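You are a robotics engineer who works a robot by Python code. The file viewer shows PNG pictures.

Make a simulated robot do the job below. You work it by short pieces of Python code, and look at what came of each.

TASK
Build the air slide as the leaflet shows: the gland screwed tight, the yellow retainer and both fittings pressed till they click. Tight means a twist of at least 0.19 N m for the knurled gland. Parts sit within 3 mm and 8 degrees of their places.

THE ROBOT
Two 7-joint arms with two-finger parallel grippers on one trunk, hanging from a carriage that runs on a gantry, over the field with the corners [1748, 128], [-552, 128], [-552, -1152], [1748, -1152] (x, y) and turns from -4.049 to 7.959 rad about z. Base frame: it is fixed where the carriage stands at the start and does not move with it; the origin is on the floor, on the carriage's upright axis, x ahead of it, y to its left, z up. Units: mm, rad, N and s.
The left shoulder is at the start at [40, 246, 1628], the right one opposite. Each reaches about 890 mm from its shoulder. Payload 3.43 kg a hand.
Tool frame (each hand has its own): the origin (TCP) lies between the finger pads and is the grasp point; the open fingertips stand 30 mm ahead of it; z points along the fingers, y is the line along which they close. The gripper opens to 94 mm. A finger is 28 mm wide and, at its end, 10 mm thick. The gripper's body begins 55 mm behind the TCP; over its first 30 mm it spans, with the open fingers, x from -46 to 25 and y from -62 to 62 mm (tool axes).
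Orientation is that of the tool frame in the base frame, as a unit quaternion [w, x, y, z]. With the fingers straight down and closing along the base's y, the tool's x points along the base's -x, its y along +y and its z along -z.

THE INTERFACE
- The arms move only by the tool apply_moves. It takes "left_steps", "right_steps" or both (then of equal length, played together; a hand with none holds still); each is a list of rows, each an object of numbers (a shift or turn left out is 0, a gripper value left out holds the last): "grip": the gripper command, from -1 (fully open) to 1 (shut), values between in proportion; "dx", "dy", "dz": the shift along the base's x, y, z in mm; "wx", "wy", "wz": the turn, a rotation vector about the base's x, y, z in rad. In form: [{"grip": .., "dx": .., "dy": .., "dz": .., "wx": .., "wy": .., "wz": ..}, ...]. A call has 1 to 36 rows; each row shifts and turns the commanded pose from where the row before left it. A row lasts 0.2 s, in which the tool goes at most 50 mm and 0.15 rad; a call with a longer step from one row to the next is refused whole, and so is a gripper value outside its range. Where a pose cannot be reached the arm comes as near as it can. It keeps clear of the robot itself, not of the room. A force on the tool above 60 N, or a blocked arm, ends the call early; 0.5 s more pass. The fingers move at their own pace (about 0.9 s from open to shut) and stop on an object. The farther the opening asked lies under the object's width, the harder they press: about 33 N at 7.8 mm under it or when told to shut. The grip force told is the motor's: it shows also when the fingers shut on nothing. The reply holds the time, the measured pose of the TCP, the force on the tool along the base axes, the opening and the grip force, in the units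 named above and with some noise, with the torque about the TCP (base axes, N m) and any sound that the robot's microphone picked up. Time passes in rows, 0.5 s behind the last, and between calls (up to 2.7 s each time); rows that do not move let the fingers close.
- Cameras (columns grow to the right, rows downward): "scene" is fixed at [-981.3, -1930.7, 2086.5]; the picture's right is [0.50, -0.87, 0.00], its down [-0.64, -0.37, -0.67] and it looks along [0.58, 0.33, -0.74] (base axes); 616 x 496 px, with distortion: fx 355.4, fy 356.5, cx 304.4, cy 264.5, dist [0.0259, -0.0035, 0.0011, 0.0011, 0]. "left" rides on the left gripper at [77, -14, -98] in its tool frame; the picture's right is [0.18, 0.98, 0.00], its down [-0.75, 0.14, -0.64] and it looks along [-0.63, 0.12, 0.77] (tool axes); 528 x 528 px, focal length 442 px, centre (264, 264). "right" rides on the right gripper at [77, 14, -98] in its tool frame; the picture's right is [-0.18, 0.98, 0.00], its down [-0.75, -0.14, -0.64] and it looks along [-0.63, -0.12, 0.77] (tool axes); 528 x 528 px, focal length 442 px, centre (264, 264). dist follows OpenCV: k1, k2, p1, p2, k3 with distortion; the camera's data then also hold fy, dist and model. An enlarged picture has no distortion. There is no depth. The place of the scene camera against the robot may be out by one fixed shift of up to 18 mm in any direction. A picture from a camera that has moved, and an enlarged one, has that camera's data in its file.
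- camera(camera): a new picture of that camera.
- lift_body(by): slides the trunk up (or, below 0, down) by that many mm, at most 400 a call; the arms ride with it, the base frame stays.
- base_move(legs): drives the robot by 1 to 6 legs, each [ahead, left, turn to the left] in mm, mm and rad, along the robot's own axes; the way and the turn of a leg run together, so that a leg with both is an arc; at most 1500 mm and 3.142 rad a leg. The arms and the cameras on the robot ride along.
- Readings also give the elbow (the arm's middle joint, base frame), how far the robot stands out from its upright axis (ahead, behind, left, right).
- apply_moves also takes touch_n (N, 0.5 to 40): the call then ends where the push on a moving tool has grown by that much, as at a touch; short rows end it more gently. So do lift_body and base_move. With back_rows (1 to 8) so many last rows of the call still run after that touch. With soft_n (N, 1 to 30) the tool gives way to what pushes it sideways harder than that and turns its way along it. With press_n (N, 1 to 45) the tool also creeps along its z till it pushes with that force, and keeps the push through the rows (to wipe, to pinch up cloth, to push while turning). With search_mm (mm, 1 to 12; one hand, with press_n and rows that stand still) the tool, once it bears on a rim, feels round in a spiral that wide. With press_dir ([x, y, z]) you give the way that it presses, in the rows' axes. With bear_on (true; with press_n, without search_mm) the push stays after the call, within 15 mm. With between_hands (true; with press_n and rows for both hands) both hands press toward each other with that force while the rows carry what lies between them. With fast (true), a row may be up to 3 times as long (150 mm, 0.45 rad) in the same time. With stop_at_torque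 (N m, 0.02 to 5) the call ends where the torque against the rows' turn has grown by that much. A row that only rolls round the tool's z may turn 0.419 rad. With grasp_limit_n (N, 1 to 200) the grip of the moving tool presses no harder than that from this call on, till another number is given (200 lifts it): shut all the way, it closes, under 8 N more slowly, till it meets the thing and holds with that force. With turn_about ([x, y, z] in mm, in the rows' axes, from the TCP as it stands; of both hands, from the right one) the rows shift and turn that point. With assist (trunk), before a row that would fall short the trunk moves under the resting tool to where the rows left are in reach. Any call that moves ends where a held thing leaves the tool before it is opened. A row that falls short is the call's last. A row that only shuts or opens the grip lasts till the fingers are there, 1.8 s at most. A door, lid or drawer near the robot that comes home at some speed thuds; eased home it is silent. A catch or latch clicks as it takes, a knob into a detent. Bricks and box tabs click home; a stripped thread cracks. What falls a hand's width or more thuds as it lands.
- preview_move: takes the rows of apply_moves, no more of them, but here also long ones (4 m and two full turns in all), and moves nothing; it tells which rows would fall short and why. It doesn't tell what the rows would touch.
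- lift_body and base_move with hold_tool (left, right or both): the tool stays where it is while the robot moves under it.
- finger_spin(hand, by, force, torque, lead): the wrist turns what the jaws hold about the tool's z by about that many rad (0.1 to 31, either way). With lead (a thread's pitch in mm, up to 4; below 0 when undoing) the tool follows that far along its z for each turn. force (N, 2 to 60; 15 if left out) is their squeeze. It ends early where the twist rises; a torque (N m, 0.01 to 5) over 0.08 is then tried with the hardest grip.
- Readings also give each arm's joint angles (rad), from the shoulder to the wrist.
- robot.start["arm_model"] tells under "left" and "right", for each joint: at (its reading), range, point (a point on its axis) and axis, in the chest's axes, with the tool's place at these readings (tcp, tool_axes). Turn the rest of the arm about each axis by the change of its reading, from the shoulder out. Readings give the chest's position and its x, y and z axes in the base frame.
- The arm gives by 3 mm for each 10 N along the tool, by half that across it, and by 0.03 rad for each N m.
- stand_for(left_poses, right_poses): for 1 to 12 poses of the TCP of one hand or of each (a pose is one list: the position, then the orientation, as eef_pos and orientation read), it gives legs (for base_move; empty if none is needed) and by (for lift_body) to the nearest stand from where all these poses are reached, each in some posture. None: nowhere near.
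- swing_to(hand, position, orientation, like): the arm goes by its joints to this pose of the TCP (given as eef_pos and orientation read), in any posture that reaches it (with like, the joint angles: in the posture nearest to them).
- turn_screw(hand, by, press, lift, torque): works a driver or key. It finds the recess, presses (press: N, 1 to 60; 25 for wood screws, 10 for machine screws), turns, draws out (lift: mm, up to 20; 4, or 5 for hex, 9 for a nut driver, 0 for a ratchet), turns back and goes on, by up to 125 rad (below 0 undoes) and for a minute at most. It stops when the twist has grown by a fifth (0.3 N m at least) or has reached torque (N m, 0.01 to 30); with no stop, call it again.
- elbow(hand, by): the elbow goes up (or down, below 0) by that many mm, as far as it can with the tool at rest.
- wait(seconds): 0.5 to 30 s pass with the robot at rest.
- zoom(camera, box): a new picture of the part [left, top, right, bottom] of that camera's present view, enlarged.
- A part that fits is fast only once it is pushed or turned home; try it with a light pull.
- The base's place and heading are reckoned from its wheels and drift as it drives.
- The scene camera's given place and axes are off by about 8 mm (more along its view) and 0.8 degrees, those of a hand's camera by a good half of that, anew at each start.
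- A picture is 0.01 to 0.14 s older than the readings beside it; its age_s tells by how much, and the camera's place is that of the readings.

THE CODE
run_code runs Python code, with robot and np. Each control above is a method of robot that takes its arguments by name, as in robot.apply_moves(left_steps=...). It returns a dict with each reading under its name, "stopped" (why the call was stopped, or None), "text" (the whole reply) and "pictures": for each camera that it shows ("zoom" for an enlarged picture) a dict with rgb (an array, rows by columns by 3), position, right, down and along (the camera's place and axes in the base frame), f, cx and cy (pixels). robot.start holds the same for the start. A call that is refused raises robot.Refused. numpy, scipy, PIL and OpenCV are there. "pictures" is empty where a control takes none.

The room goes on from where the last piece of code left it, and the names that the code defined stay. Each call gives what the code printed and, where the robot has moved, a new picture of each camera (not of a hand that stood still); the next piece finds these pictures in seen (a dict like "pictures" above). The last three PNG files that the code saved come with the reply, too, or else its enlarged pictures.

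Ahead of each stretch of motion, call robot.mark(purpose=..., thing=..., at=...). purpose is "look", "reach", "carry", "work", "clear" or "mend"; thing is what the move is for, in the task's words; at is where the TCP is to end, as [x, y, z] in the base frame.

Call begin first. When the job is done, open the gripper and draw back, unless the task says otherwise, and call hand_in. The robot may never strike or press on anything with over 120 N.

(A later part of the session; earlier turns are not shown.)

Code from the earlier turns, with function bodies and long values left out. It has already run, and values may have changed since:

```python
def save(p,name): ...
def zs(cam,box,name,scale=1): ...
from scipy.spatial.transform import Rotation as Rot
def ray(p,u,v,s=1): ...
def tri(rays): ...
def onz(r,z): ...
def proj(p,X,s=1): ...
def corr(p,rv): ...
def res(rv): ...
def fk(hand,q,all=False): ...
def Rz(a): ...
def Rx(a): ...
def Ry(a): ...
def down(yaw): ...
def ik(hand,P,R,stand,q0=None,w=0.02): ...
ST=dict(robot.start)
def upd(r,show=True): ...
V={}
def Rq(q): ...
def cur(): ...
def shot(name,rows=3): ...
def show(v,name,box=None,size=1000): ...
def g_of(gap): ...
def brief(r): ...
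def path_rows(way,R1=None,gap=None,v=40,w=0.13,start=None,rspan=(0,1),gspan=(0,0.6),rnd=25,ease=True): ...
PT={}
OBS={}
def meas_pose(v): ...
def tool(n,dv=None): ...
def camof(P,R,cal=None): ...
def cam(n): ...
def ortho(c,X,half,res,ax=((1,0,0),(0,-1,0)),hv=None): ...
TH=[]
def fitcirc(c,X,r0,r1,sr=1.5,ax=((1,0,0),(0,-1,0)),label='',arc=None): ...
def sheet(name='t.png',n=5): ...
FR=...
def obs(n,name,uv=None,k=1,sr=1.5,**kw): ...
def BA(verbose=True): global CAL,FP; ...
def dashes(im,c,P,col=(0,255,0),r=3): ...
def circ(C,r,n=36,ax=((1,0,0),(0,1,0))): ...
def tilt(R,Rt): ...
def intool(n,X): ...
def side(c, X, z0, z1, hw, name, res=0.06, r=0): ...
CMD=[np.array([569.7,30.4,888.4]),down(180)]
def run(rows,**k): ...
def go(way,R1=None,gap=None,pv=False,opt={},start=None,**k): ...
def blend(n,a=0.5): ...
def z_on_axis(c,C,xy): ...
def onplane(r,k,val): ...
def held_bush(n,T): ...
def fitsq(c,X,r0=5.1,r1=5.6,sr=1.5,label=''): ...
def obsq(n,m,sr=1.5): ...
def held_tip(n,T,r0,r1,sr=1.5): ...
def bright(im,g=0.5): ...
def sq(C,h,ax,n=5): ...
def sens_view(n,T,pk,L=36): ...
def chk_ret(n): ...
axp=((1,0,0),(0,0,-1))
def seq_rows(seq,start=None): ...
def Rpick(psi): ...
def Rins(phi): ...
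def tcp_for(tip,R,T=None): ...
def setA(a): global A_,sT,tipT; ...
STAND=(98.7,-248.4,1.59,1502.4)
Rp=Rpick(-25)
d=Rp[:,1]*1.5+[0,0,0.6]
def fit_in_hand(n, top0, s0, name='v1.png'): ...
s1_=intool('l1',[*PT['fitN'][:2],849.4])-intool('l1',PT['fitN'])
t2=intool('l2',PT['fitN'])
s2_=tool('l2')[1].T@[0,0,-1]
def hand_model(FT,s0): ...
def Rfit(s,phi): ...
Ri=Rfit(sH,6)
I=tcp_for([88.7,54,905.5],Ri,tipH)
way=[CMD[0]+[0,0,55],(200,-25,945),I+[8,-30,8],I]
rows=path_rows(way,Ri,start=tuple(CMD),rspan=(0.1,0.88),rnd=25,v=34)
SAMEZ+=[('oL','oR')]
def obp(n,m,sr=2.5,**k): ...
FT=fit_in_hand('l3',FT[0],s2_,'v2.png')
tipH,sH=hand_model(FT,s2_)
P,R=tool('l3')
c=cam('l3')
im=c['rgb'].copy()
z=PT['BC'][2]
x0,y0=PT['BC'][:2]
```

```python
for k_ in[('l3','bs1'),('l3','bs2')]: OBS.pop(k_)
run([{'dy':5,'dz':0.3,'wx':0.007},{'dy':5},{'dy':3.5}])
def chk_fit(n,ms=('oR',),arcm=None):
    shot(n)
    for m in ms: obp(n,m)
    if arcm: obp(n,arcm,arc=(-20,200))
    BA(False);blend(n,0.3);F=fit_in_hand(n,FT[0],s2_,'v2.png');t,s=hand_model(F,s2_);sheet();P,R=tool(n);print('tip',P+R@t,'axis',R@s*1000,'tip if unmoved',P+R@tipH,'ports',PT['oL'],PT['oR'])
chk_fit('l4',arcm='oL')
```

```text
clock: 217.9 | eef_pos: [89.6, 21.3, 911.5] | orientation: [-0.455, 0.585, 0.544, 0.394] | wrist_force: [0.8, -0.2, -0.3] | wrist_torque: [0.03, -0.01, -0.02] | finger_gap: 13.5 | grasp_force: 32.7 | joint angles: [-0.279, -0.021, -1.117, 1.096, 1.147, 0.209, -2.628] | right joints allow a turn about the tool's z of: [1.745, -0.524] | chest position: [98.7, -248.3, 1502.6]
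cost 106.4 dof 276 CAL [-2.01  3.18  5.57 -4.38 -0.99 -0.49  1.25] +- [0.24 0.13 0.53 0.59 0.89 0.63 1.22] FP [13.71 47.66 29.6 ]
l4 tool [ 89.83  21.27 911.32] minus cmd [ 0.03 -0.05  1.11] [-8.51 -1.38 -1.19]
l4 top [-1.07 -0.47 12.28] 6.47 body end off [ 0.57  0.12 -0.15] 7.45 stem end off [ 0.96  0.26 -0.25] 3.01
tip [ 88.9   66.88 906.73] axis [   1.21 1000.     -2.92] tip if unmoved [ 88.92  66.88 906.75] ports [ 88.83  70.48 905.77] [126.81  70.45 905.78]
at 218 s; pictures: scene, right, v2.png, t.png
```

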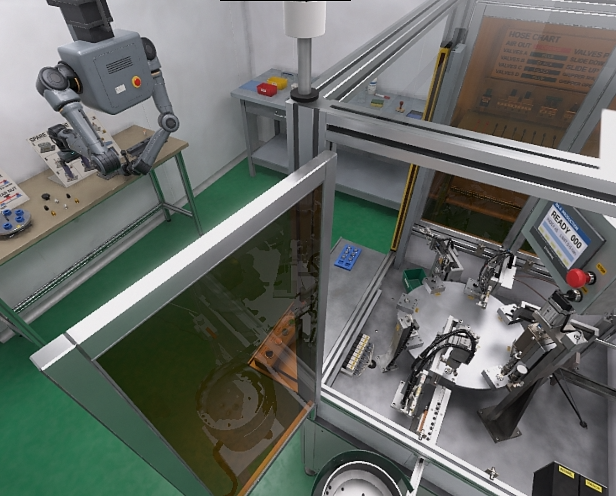

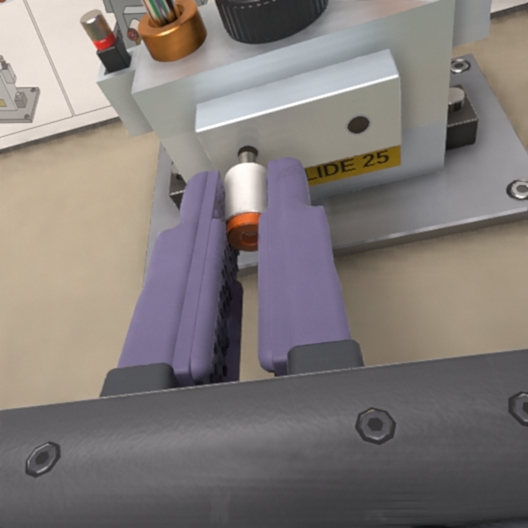

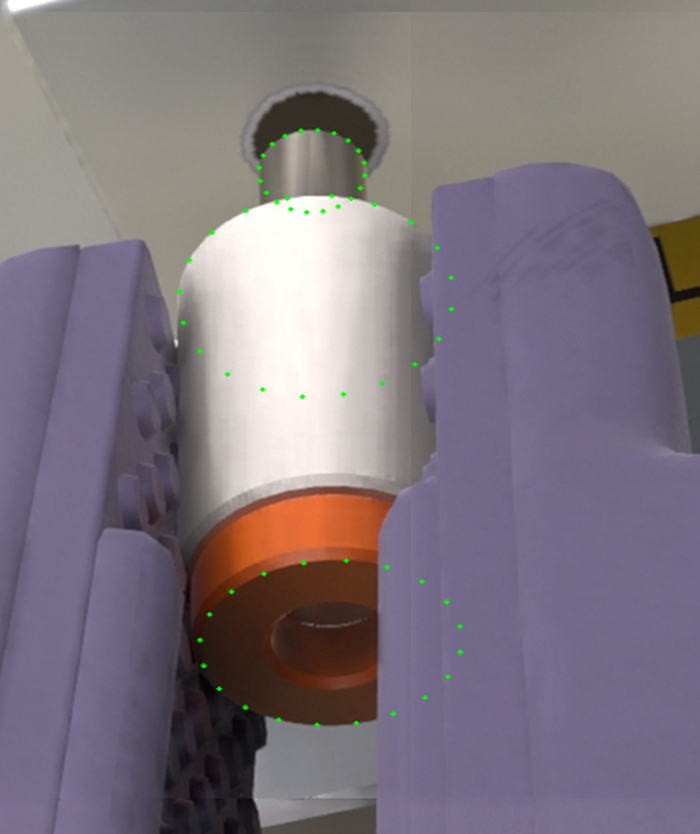

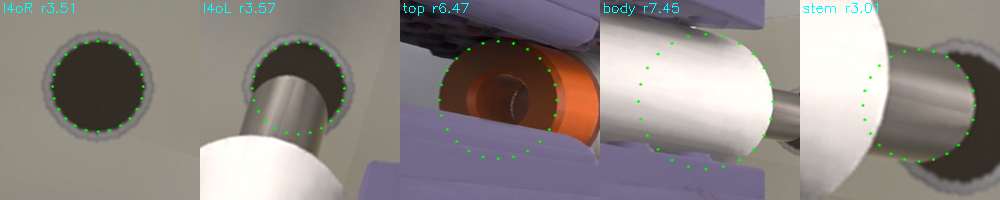

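```python
robot.mark(purpose='work',thing='first fitting (press till it clicks)',at=[89.8,35.3,910.4])
r=run([{'dy':1.5,'dz':-0.8}]+[{'dy':1.6}]*9,touch_n=8)
chk_fit('l5')
```

```text
clock: 220.7 | eef_pos: [89.7, 31.9, 908.9] | orientation: [-0.456, 0.582, 0.546, 0.393] | wrist_force: [-1.1, -2.6, -2.5] | wrist_torque: [-0.11, -0.01, 0.01] | finger_gap: 13.5 | grasp_force: 33.3 | joint angles: [-0.26, -0.021, -1.11, 1.086, 1.129, 0.201, -2.628] | right joints allow a turn about the tool's z of: [1.745, -0.524] | chest position: [98.6, -248.7, 1502.6] | stopped in row 10 (right hand): the force on the tool changed by as much as was asked; the commanded pose now lies on the row's line, as far along as the tool got
cost 107.1 dof 278 CAL [-2.    3.19  5.71 -4.37 -1.01 -0.48  1.26] +- [0.24 0.13 0.5  0.59 0.89 0.63 1.22] FP [13.71 47.66 29.74]
l5 tool [ 89.71  31.91 908.74] minus cmd [ 0.01  0.01 -0.16] [-0.35 -0.62  0.48]
l5 top [-0.95 -0.44 12.25] 6.46 body end off [ 0.41  0.12 -0.11] 7.55 stem end off [-1.25  1.05  0.33] 2.93
tip [ 89.07  77.47 901.91] axis [  1.79 999.17 -40.69] tip if unmoved [ 88.5   77.51 904.16] ports [ 88.79  70.45 905.73] [126.74  70.42 905.74]
at 221 s; pictures: scene, right, v2.png, t.png
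```

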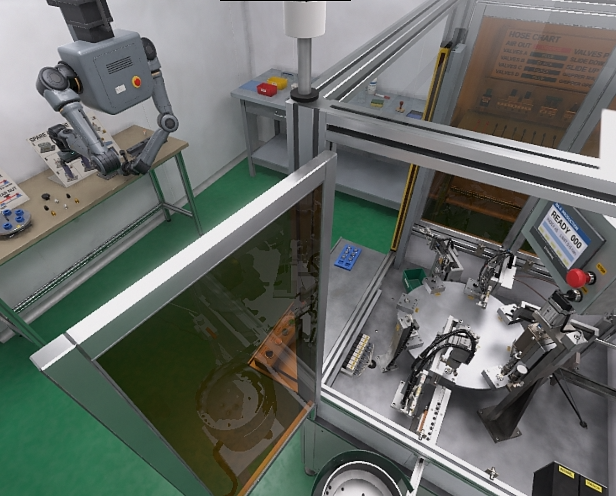

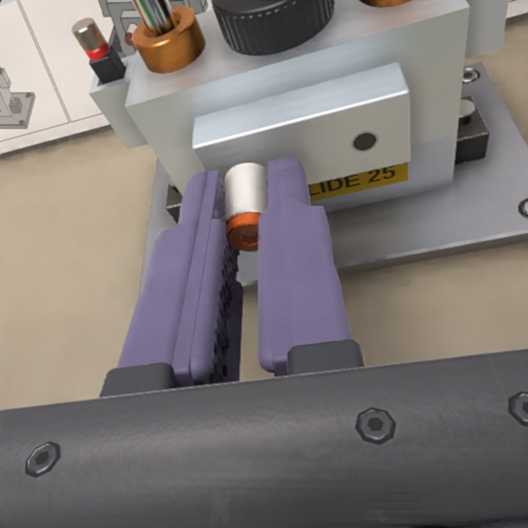

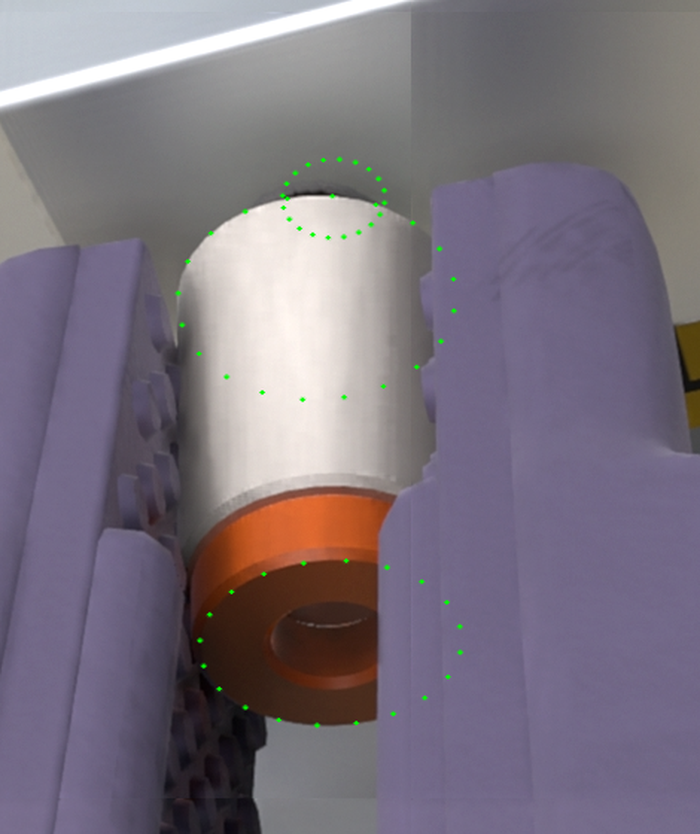

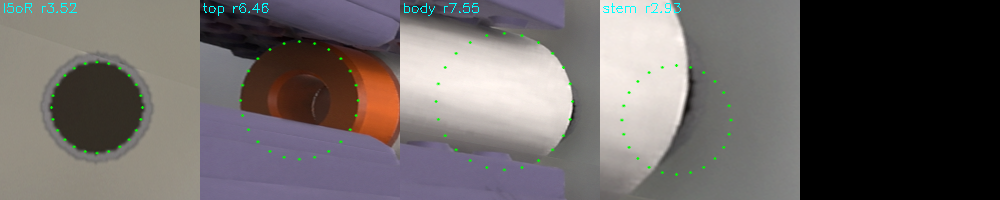

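```python
r=run([{'dy':1.5,'dz':-0.1}]*7,touch_n=22)
shot('l6');obp('l6','oR');BA(False);P,R=tool('l6');print('tip',P+R@tipH,'axis',R@sH*1000);fit_in_hand('l6',FT[0],s2_,'v2.png');TH.clear()
```

```text
clock: 222.4 | eef_pos: [89.5, 37.5, 908.6] | orientation: [-0.457, 0.584, 0.543, 0.394] | wrist_force: [-2.3, -10.3, -0.6] | wrist_torque: [-0.01, 0.01, 0.02] | finger_gap: 13.5 | grasp_force: 33.2 | joint angles: [-0.25, -0.026, -1.103, 1.079, 1.124, 0.201, -2.623] | right joints allow a turn about the tool's z of: [1.745, -0.698] | chest position: [98.3, -249.2, 1502.5] | heard: snap
cost 108.2 dof 280 CAL [-2.    3.2   5.82 -4.36 -1.03 -0.47  1.27] +- [0.24 0.13 0.48 0.59 0.89 0.63 1.22] FP [13.71 47.66 29.84]
  big d2 BL [ 2.01 -1.49]
tip [ 88.35  82.57 904.16] axis [ -1.66 999.98  -6.08]
l6 top [-0.87 -0.46 12.23] 6.46 body end off [ 0.41  0.13 -0.11] 7.55 stem end off [ 0.05 -1.1  -0.01] 3.08
at 222 s; pictures: scene, right, v2.png
```

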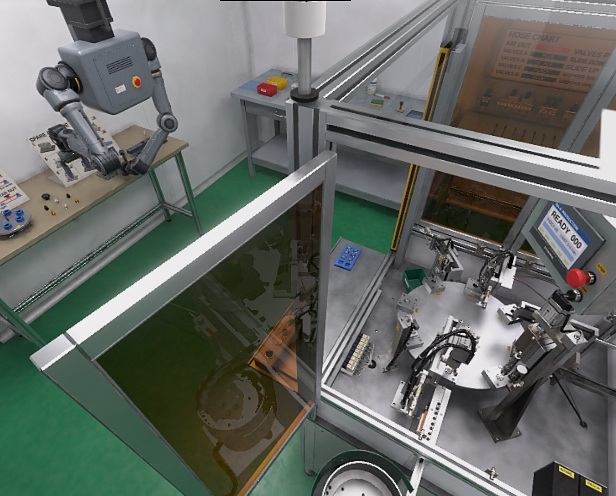

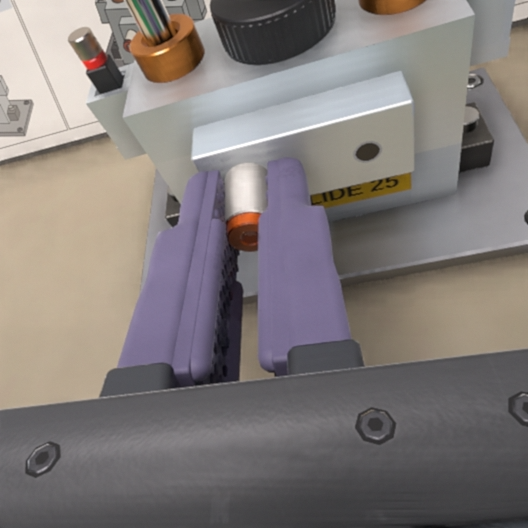

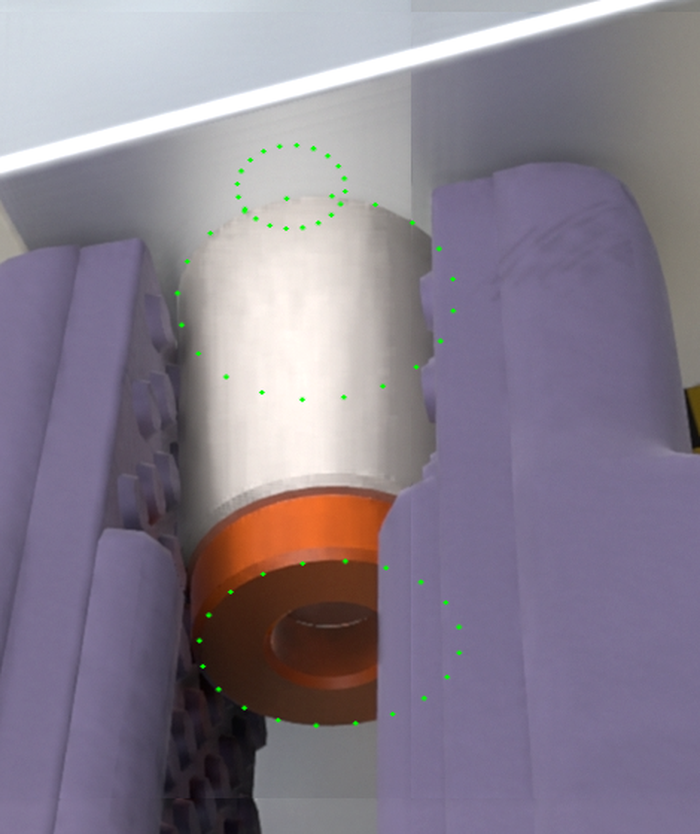

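```python
r=run([{'dy':-2.5,'dz':0.3},{'dy':-2.5,'dz':0.3},{'dy':-1.5},{'dy':-1.3},{},{}])
shot('l7');obp('l7','oR');BA(False);P,R=tool('l7');print('tip',P+R@tipH,'axis',R@sH*1000,CMD[0]);TH.clear()
```

```text
clock: 223.6 | eef_pos: [89.4, 37.5, 908.7] | orientation: [-0.456, 0.585, 0.543, 0.394] | wrist_force: [-2.1, 1.5, -3.9] | mean force: [-1.95, 1.77, -4.49] | wrist_torque: [-0.11, 0.01, 0.05] | finger_gap: 13.5 | grasp_force: 32.5 | joint angles: [-0.253, -0.03, -1.101, 1.077, 1.126, 0.202, -2.623] | right joints allow a turn about the tool's z of: [1.745, -0.524] | chest position: [98.4, -248.1, 1503.5]
cost 109.1 dof 282 CAL [-2.    3.21  5.9  -4.35 -1.04 -0.46  1.27] +- [0.24 0.13 0.47 0.59 0.89 0.63 1.22] FP [13.71 47.66 29.91]
  big d2 BL [ 2.01 -1.48]
tip [ 88.28  82.54 904.16] axis [  0.49 999.97  -7.36] [ 89.7   34.6  908.75]
at 224 s; pictures: scene, 973_zoom.png, 974_zoom.png, 975_zoom.png
```

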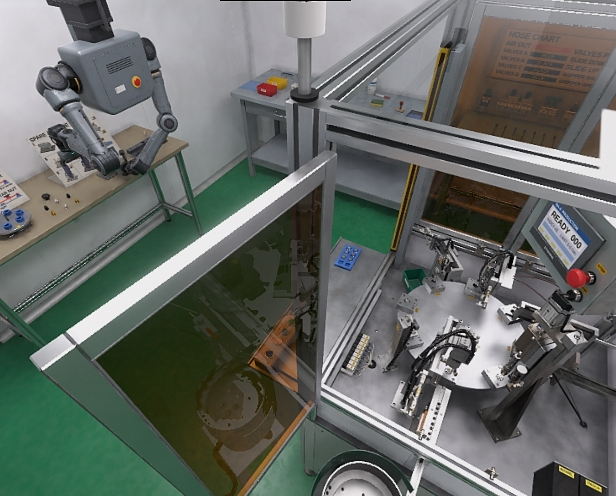

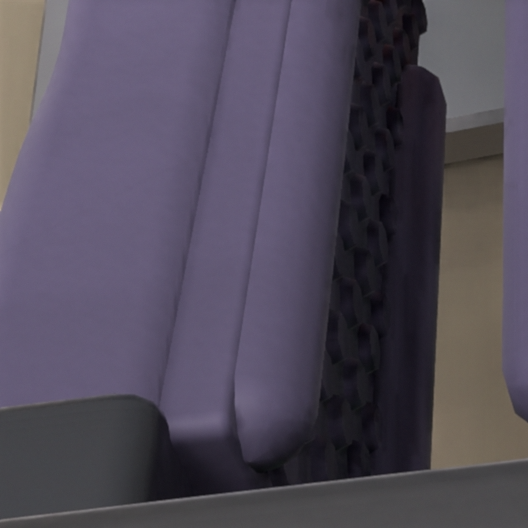

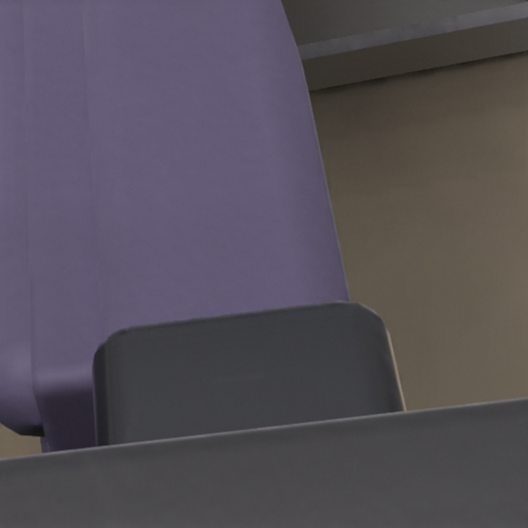

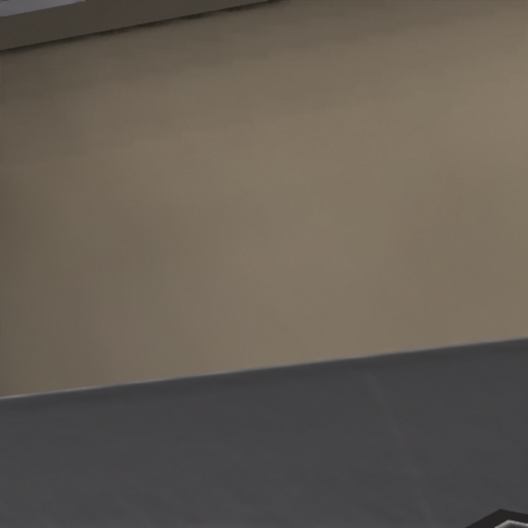

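```python
r=run([{'dy':-1.5,'dz':-0.6},{},{}])
assert ST['right_eef_pos'][1]>36
robot.mark(purpose='clear',thing='first fitting',at=[90,0,915])
run([{'grip':g_of(32)}])
shot('l8');obp('l8','oR');BA(False);blend('l8',0.5)
c=cam('l8');C,r=fitcirc(c,[88.8,46.8,905.6],6.3,6.8,2,ax=axp);print('ring',C,r);sheet();show(V['l8'],'v1.png',size=1056)
for psi in(-75,-90,-105):
    Rp=Rpick(psi);G=tcp_for([*PT['fitF'][:2],849.4],Rp);Ri=Rins(6);I=tcp_for([126.8,60,905.5],Ri)
    way=[CMD[0]+[0,-45,8],(290,0,975),G+[-6,-8,85],G+[0,0,36]]
    print(psi,ik('right',G,Rp,STAND,np.array([.5,.2,.4,.7,-.1,-1.3,-2]))[0]);go(way,Rp,pv=True,rspan=(0.07,0.8));go(way+[G],Rp,pv=True,rspan=(0.07,0.76))
```

```text
clock: 224.3 | eef_pos: [89.5, 37.5, 908.7] | orientation: [-0.456, 0.585, 0.543, 0.394] | wrist_force: [-2.3, 3.6, -5.0] | mean force: [-2.33, 2.97, -5.52] | wrist_torque: [-0.17, -0.02, 0.1] | finger_gap: 13.5 | grasp_force: 32.9 | joint angles: [-0.253, -0.028, -1.103, 1.079, 1.126, 0.201, -2.621] | right joints allow a turn about the tool's z of: [1.745, -0.524] | chest position: [98.4, -248.0, 1503.5]
clock: 225.9 | eef_pos: [89.4, 37.6, 908.6] | orientation: [-0.457, 0.584, 0.543, 0.393] | wrist_force: [-0.6, 0.4, 0.7] | mean force: [-0.21, -0.2, -0.03] | wrist_torque: [0.01, -0.04, 0.03] | finger_gap: 32.3 | grasp_force: 0.1 | joint angles: [-0.253, -0.03, -1.101, 1.075, 1.126, 0.202, -2.621] | right joints allow a turn about the tool's z of: [1.745, -0.524] | chest position: [98.6, -248.3, 1503.5]
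cost 109.9 dof 284 CAL [-2.    3.21  5.96 -4.34 -1.05 -0.45  1.28] +- [0.24 0.13 0.46 0.59 0.89 0.63 1.22] FP [13.71 47.66 29.97]
  big d2 BL [ 2.02 -1.48]
l8 tool [ 89.18  36.96 908.56] minus cmd [-0.52  3.85  0.41] [ 1.86  4.84 -4.9 ]
ring [ 88.87  46.8  906.69] 6.484210526315789
-75 [ 0.72  0.31  0.54  0.29 -0.12 -1.24 -2.29]
26 every row is in reach
27 every row is in reach
-90 [ 0.61  0.26  0.62  0.5  -0.19 -1.29 -2.01]
28 every row is in reach
29 every row is in reach
-105 [ 0.55  0.19  0.7   0.66 -0.1  -1.3  -1.87]
30 every row is in reach
32 every row is in reach
at 226 s; pictures: scene, right, t.png, v1.png
```

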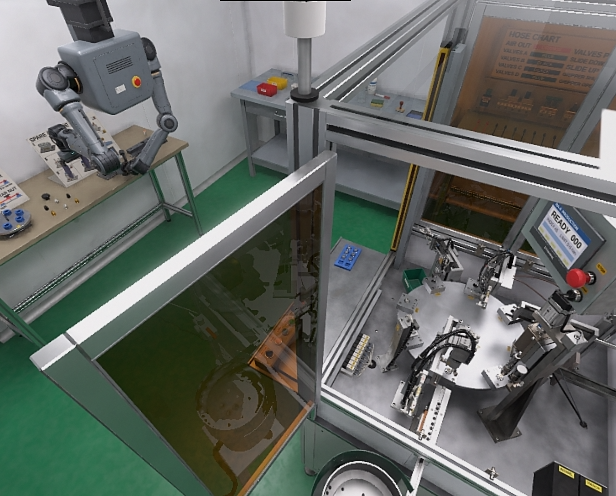

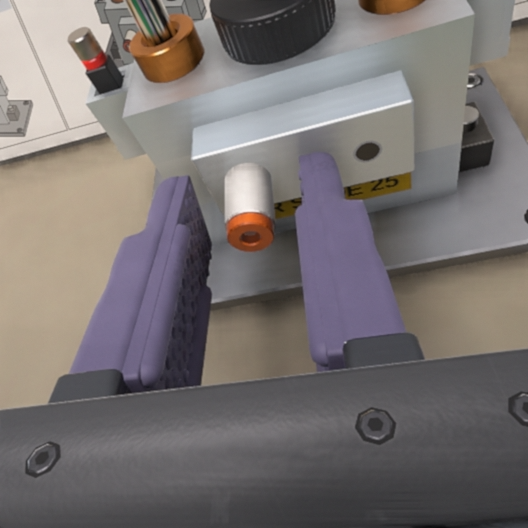

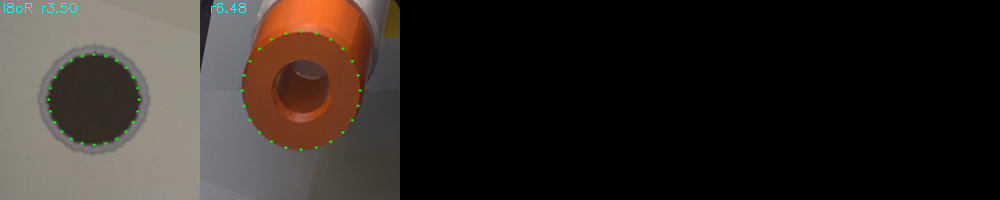

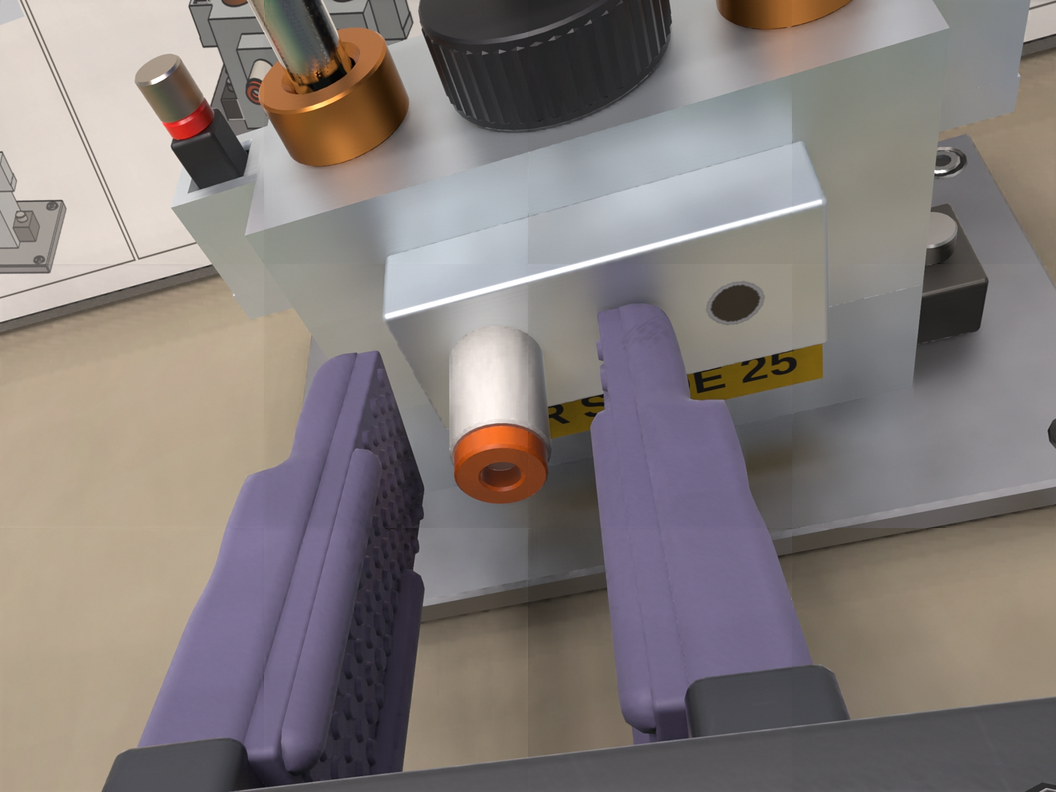

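```python
CMD[:]=tool('l8')
Rp=Rpick(-90);G=tcp_for([*PT['fitF'][:2],849.4],Rp)
robot.mark(purpose='reach',thing='second fitting',at=list(G))
go([CMD[0]+[0,-48,8],(290,0,975),G+[-6,-8,85],G+[0,0,36]],Rp,rspan=(0.07,0.8),rnd=20,w=0.145)
shot('m0');show(V['m0'],'v1.png',size=1056);FR['fitN']=FR['fitF']=(883.3,6.3,7.0);obs('m0','fitF',sr=2.5);BA(['fitF']);blend('m0',0.5);sheet();print(intool('m0',[*PT['fitF'][:2],849.4+36]))
```

```text
clock: 231.4 | eef_pos: [547.0, 281.9, 930.2] | orientation: [0.0, 0.992, 0.001, -0.128] | wrist_force: [-0.5, 0.5, 0.0] | wrist_torque: [0.02, 0.0, -0.02] | finger_gap: 32.3 | grasp_force: 0.1 | joint angles: [0.539, 0.241, 0.634, 0.712, -0.457, -1.421, -1.754] | right joints allow a turn about the tool's z of: [6.109, -1.745] | chest position: [98.6, -248.3, 1504.0]
cost 110.0 dof 286 CAL [-1.99  3.21  5.95 -4.33 -1.06 -0.46  1.27] +- [0.24 0.13 0.45 0.59 0.88 0.62 1.22] FP [13.72 47.66 29.98]
  big d2 BL [ 2.02 -1.48]
l5 [-0.03  0.21  0.23  0.06 -0.06  0.06]
l6 [ 0.32 -0.01  0.02  0.   -0.01 -0.08]
l7 [ 0.35 -0.01  0.03  0.01 -0.01 -0.08]
l8 [ 0.42 -0.04 -0.01 -0.   -0.01 -0.11]
m0 [-0.02 -0.03  0.01 -0.01  0.01  0.  ]
fitF [540.71 283.28 883.06] [0.33 0.34 0.53]
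m0 tool [546.44 282.1  929.13] minus cmd [ 2.01 -1.12 -1.1 ] [-0.09 -6.27  1.37]
[ 5.51 -1.2  43.76]
at 231 s; pictures: scene, right, v1.png, t.png
```

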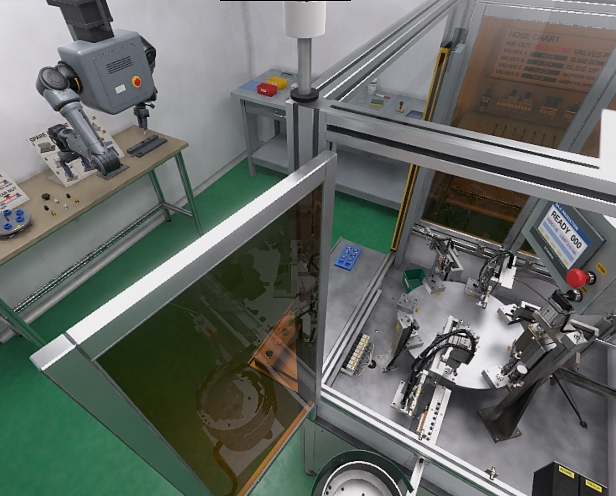

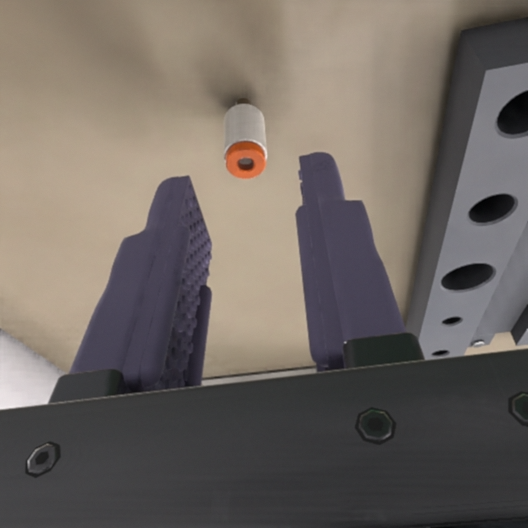

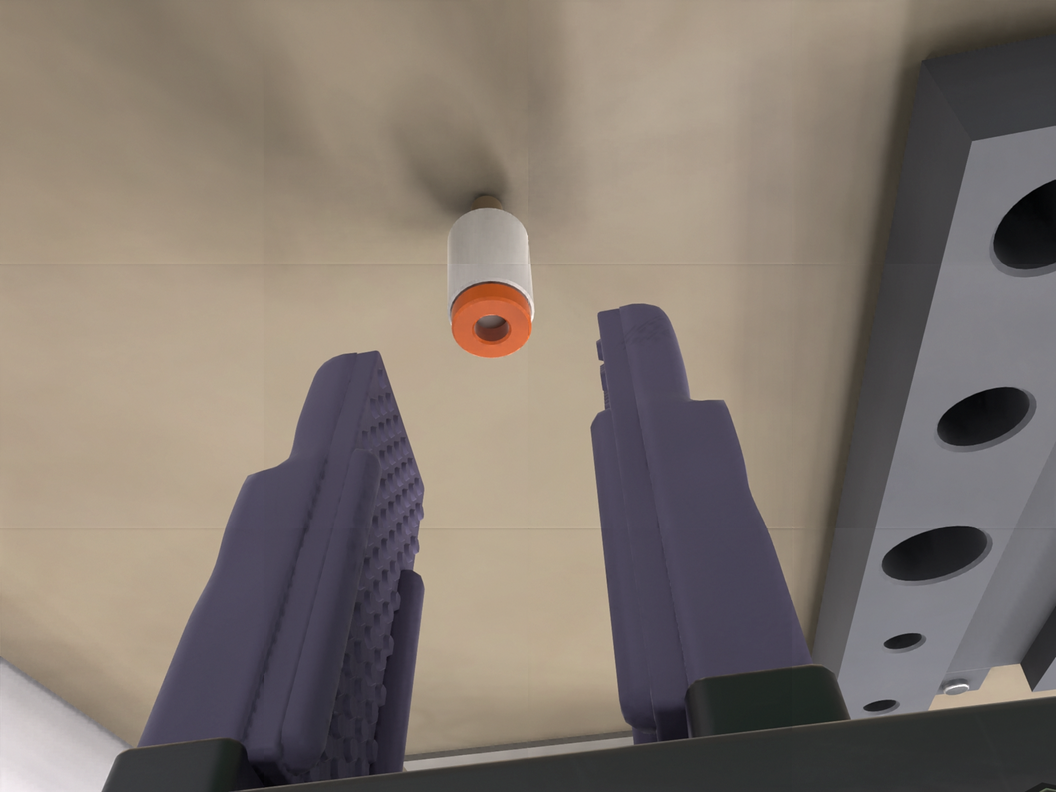

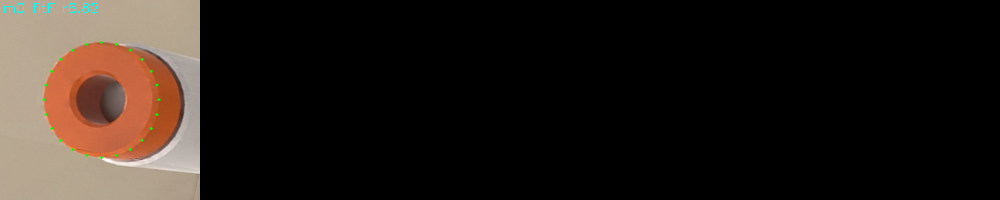

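```python
blend('m0',0.4);G=tcp_for([*PT['fitF'][:2],850.8],Rp)
go([G],Rp,v=12)
shot('m1');obs('m1','fitF',sr=2);BA(['fitF']);blend('m1',0.3);sheet();print(intool('m1',PT['fitF']),intool('m1',[*PT['fitF'][:2],849.4]),tilt(tool('m1')[1],Rp))
```

```text
m0 tool [546.44 282.1  929.13] minus cmd [ 1.   -0.56 -0.55] [-0.05 -3.14  0.69]
clock: 232.7 | eef_pos: [544.9, 281.5, 897.6] | orientation: [0.0, 0.992, 0.002, -0.128] | wrist_force: [-0.1, -0.1, 0.8] | wrist_torque: [-0.02, 0.0, 0.01] | finger_gap: 32.3 | grasp_force: 0.1 | joint angles: [0.6, 0.297, 0.565, 0.482, -0.374, -1.262, -1.819] | right joints allow a turn about the tool's z of: [5.76, -1.396] | chest position: [98.6, -248.2, 1504.0]
cost 111.6 dof 288 CAL [-2.    3.21  5.97 -4.35 -1.1  -0.48  1.27] +- [0.24 0.13 0.45 0.59 0.88 0.62 1.22] FP [13.71 47.65 29.96]
  big d2 BL [ 2.01 -1.49]
l6 [ 0.32 -0.01  0.02  0.   -0.01 -0.08]
l7 [ 0.35 -0.01  0.03  0.01 -0.01 -0.08]
l8 [ 0.42 -0.04 -0.   -0.   -0.01 -0.11]
m0 [-0.23 -0.15  0.18 -0.05  0.08  0.01]
m1 [ 0.32 -0.01 -0.38 -0.01 -0.04 -0.  ]
fitF [540.57 283.14 883.33] [0.31 0.28 0.48]
m1 tool [545.57 281.45 896.74] minus cmd [ 1.1  -1.83  1.11] [ 1.22 -6.42  2.76]
[-1.45 -1.69 14.24] [ 7.13 -1.65 47.07] [ 1.22 -6.42  2.76]
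at 233 s; pictures: scene, right, t.png
```

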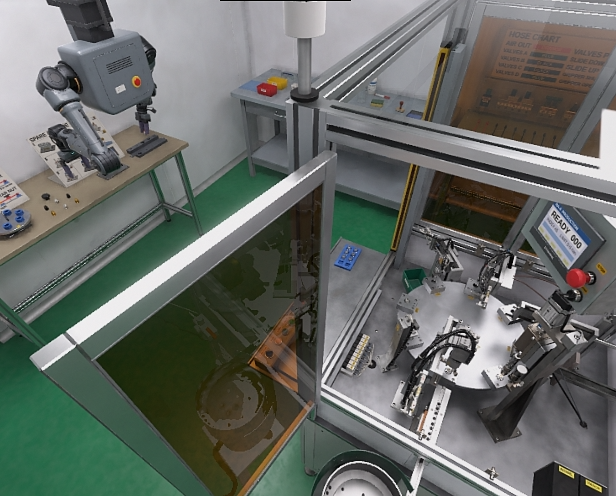

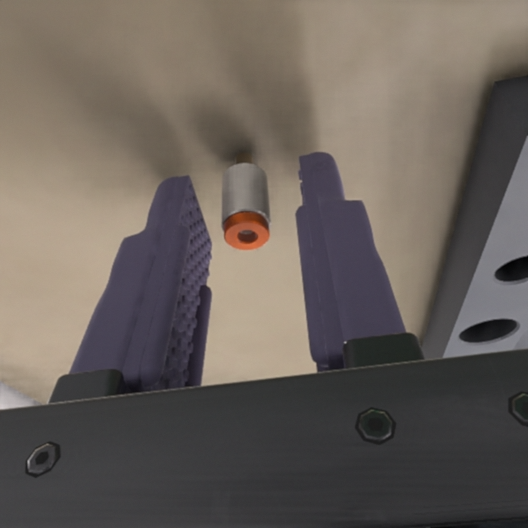

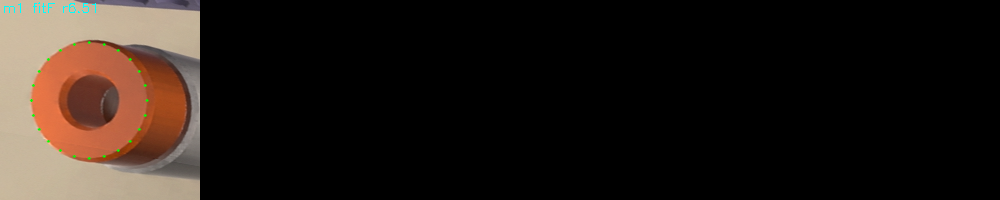

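```python
run([dict(dy=0.7,dz=-0.4,grip=g_of(23)),{},{'grip':1}])
shot('m2');blend('m2',0.3)
t2=intool('m2',PT['fitF']);s2_=tool('m2')[1].T@[0,0,-1];print(t2,s2_);t2[1]=-0.4
FT=fit_in_hand('m2',t2,s2_);sheet(n=6)
tipH,sH=hand_model(FT,s2_);print(tipH,sH)
for phi in(0,6):
    Ri=Rfit(sH,phi);I=tcp_for([126.8,58,905.3],Ri,tipH)
    way=[CMD[0]+[-3,-3,65],(330,30,985),I+[22,-36,14],I]
    go(way,Ri,rspan=(0.15,0.92),rnd=25,v=38,w=0.145,pv=True)
```

```text
clock: 234.2 | eef_pos: [546.5, 282.5, 896.4] | orientation: [0.002, 0.991, 0.0, -0.131] | wrist_force: [-0.2, 0.3, 0.3] | mean force: [-0.07, -0.25, -0.07] | wrist_torque: [-0.01, 0.02, 0.0] | finger_gap: 13.3 | grasp_force: 33.1 | joint angles: [0.621, 0.307, 0.564, 0.44, -0.361, -1.251, -1.834] | right joints allow a turn about the tool's z of: [5.76, -1.396] | chest position: [98.6, -248.3, 1504.0]
m2 tool [545.84 282.39 896.56] minus cmd [ 1.04 -1.04  1.  ] [-3.15  2.89  0.25]
[-1.65 -0.79 14.14] [ 0.26 -0.    0.97]
m2 top [-2.44 -0.44 14.35] 6.43 body end off [ 0.44  0.31 -0.12] 7.4 stem end off [ 0.72  0.58 -0.19] 3.07
[ 6.74  0.04 47.2 ] [0.27 0.01 0.96]
24 every row is in reach
24 every row is in reach
at 234 s; pictures: scene, right, v1.png, t.png
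```

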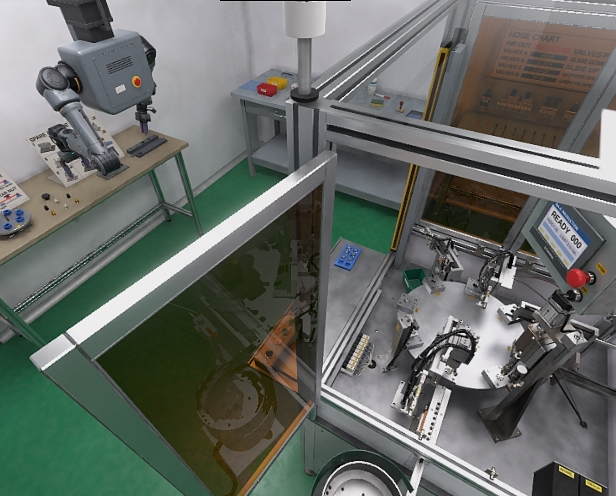

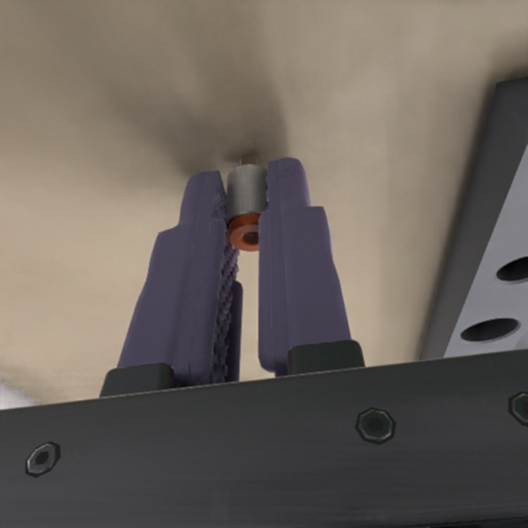

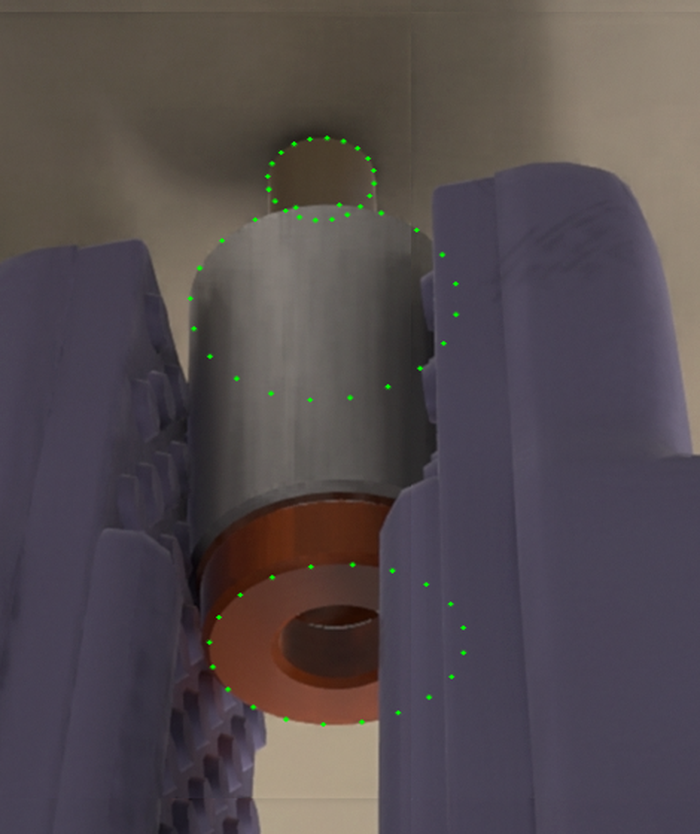

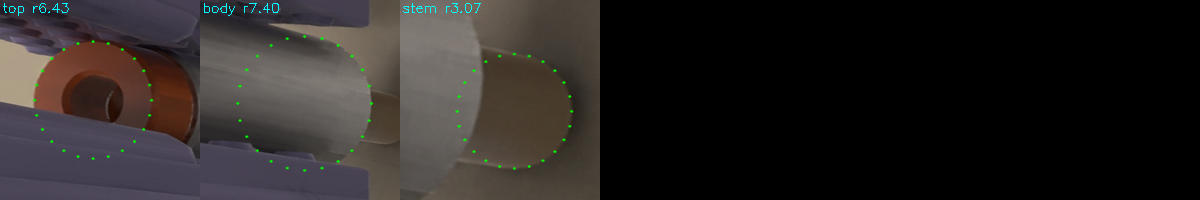

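```python
rows=path_rows(way,Ri,start=tuple(CMD),rspan=(0.15,0.92),rnd=25,v=38,w=0.145)
P,R=CMD;tips=[];lows=[]
for w in rows:
    P=P+[w['dx'],w['dy'],w['dz']];R=Rot.from_rotvec([w['wx'],w['wy'],w['wz']]).as_matrix()@R
    tips.append(P+R@tipH);lows.append(min((P+R@[-46,y,z])[2] for y in(-62,62) for z in(-55,-120)))
tips=np.array(tips);print(tips[::2].round(),min(lows))
assert min(lows)>870 and tips[3:,2].min()>890 and tips[tips[:,0]<220,1].max()<66
robot.mark(purpose='carry',thing='second fitting',at=list(I+[0,24,0]))
go(way,Ri,rspan=(0.15,0.92),rnd=25,v=38,w=0.145)
shot('m3');show(V['m3'],'v1.png',size=1056)
FR['ringL']=(905.7,0,0);PT['ringL']=np.array([88.8,47.7,905.7])
def obr(n):
    c=cam(n);C,r=fitcirc(c,PT['ringL'],6.35,6.7,2,ax=axp,label=n+'ring');OBS[(n,'ringL')]=proj(c,C);return C,r
obr('l8');obr('m3');obp('m3','oR');BA(['ringL','oL','oR']);blend('m3',0.3)
FT=fit_in_hand('m3',FT[0],s2_,'v2.png');tipH,sH=hand_model(FT,s2_);sheet(n=6)
P,R=tool('m3');print('tip',P+R@tipH,'axis',R@sH*1000)
```

```text
[[539. 282. 862.]
 [536. 280. 898.]
 [512. 251. 916.]
 [482. 215. 921.]
 [447. 177. 927.]
 [409. 136. 936.]
 [368.  94. 947.]
 [318.  62. 951.]
 [260.  49. 940.]
 [206.  37. 931.]
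 [158.  27. 922.]
 [133.  47. 910.]] 876.0422444722045
clock: 239.5 | eef_pos: [126.5, 10.3, 911.8] | orientation: [-0.458, 0.583, 0.544, 0.391] | wrist_force: [0.4, -0.4, -0.4] | wrist_torque: [-0.03, -0.03, 0.0] | finger_gap: 13.3 | grasp_force: 32.6 | joint angles: [-0.41, 0.045, -0.946, 1.255, 0.99, 0.316, -2.726] | right joints allow a turn about the tool's z of: [1.92, -0.524] | chest position: [98.5, -248.3, 1503.4]
cost 113.5 dof 292 CAL [-2.    3.22  5.83 -4.33 -1.08 -0.43  1.27] +- [0.24 0.13 0.43 0.59 0.88 0.62 1.22] FP [13.71 47.66 29.84]
  big d2 BL [ 2.01 -1.49]
l7 [ 0.45 -0.05 -0.01 -0.   -0.01 -0.12]
l8 [ 0.52 -0.1  -0.04 -0.01 -0.   -0.14]
m0 [-0.24 -0.15  0.18 -0.04  0.08  0.01]
m1 [ 0.32 -0.   -0.38 -0.   -0.04 -0.  ]
m3 [-0.43  0.2   0.35  0.15  0.02  0.17]
ringL [ 88.81  47.06 906.13] [0.3  0.49 0.65]
oL [ 88.68  70.4  905.78] [0.15 0.19 0.38]
oR [126.57  70.37 905.8 ] [0.21 0.18 0.37]
m3 tool [126.18  10.45 912.31] minus cmd [-1.83 -0.32  0.67] [-2.77  3.72  0.8 ]
m3 top [-2.28 -0.29 14.31] 6.43 body end off [ 0.29  0.15 -0.08] 7.55 stem end off [ 0.75  0.34 -0.2 ] 3.0
tip [124.83  57.67 906.03] axis [ -8.13 999.95  -4.94]
at 239 s; pictures: scene, right, v1.png, v2.png, t.png
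```

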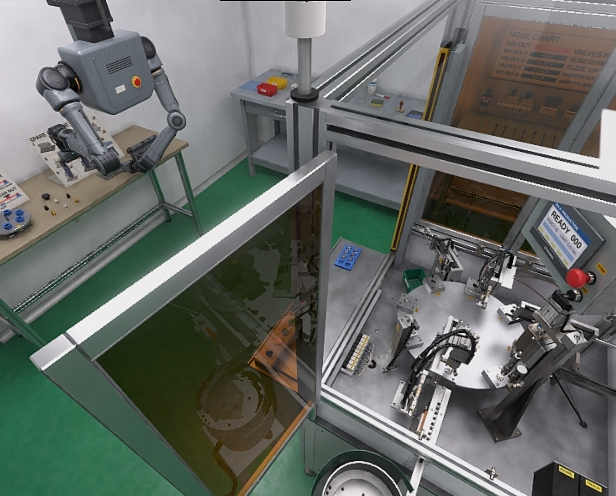

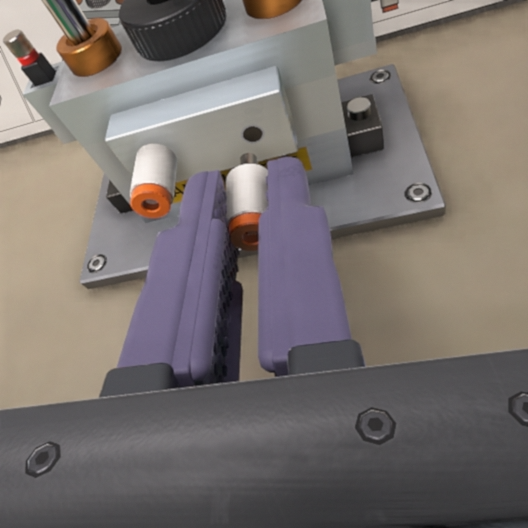

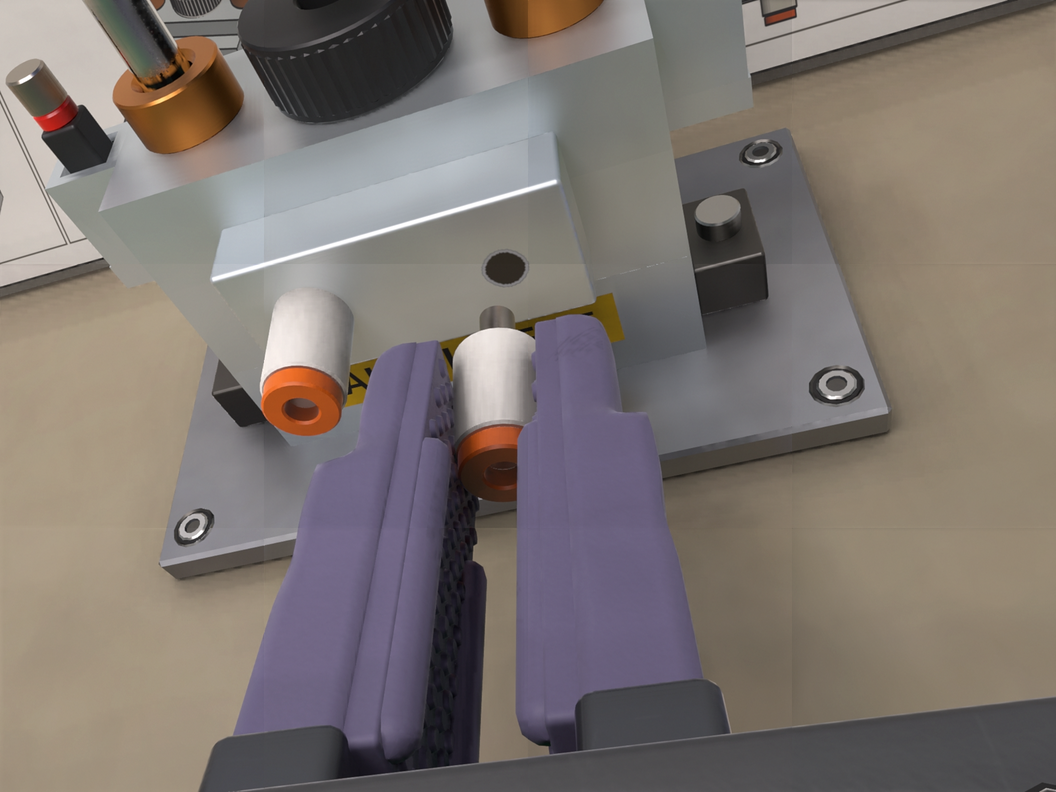

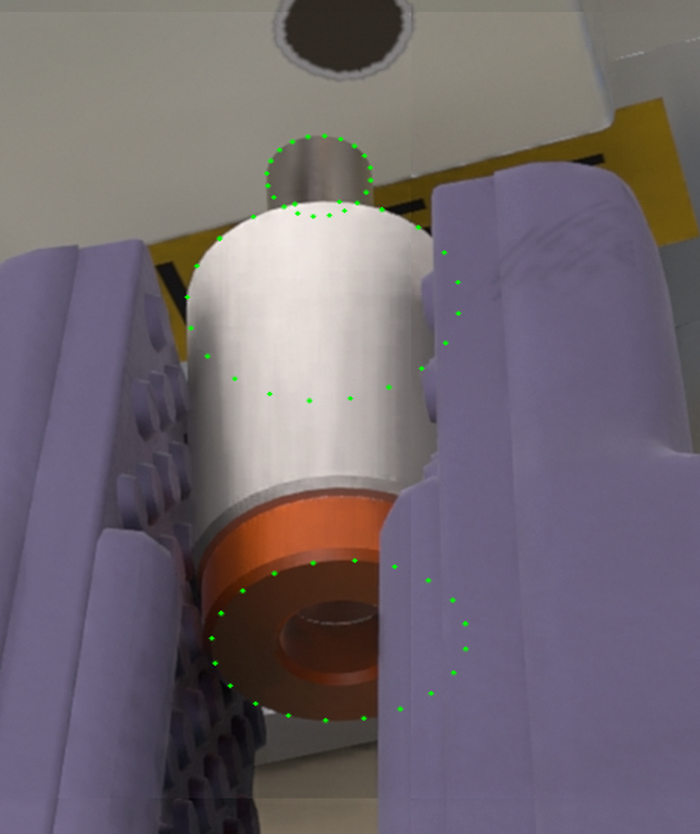

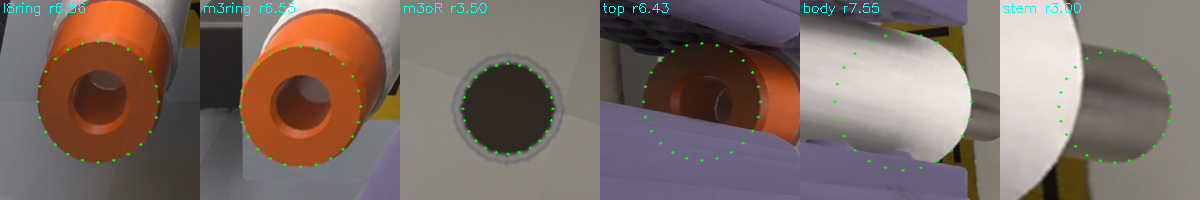

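```python
run([{'dx':1.1,'dy':5,'dz':-0.6,'wz':-0.004},{'dy':4}])
def chk2(n,port=True):
    shot(n);obr(n)
    if port: obp(n,'oR',arc=(-20,200))
    BA(False);blend(n,0.3);fit_in_hand(n,FT[0],s2_,'v2.png');sheet();P,R=tool(n);print('tip',P+R@tipH,'axis',R@sH*1000,'port',PT['oR'])
chk2('m4')
```

```text
clock: 240.3 | eef_pos: [129.9, 19.7, 911.9] | orientation: [-0.458, 0.583, 0.544, 0.391] | wrist_force: [0.1, -0.8, -1.5] | wrist_torque: [-0.03, -0.01, 0.03] | finger_gap: 13.3 | grasp_force: 32.6 | joint angles: [-0.394, 0.051, -0.939, 1.257, 0.977, 0.302, -2.726] | right joints allow a turn about the tool's z of: [1.92, -0.524] | chest position: [98.6, -248.2, 1503.4]
cost 116.0 dof 296 CAL [-2.    3.22  5.75 -4.31 -1.08 -0.39  1.25] +- [0.24 0.13 0.41 0.59 0.88 0.62 1.22] FP [13.71 47.66 29.77]
  big d2 BL [ 2.   -1.49]
m4 tool [128.83  19.75 911.64] minus cmd [0.27 0.09 0.39] [-1.61  2.74  5.43]
m4 top [-2.35 -0.36 14.33] 6.43 body end off [ 0.36  0.2  -0.1 ] 7.48 stem end off [ 0.92  0.38 -0.25] 2.93
tip [127.45  66.98 905.37] axis [ -8.99 999.95  -4.62] port [126.67  70.41 905.6 ]
at 240 s; pictures: scene, right, v2.png, t.png
```

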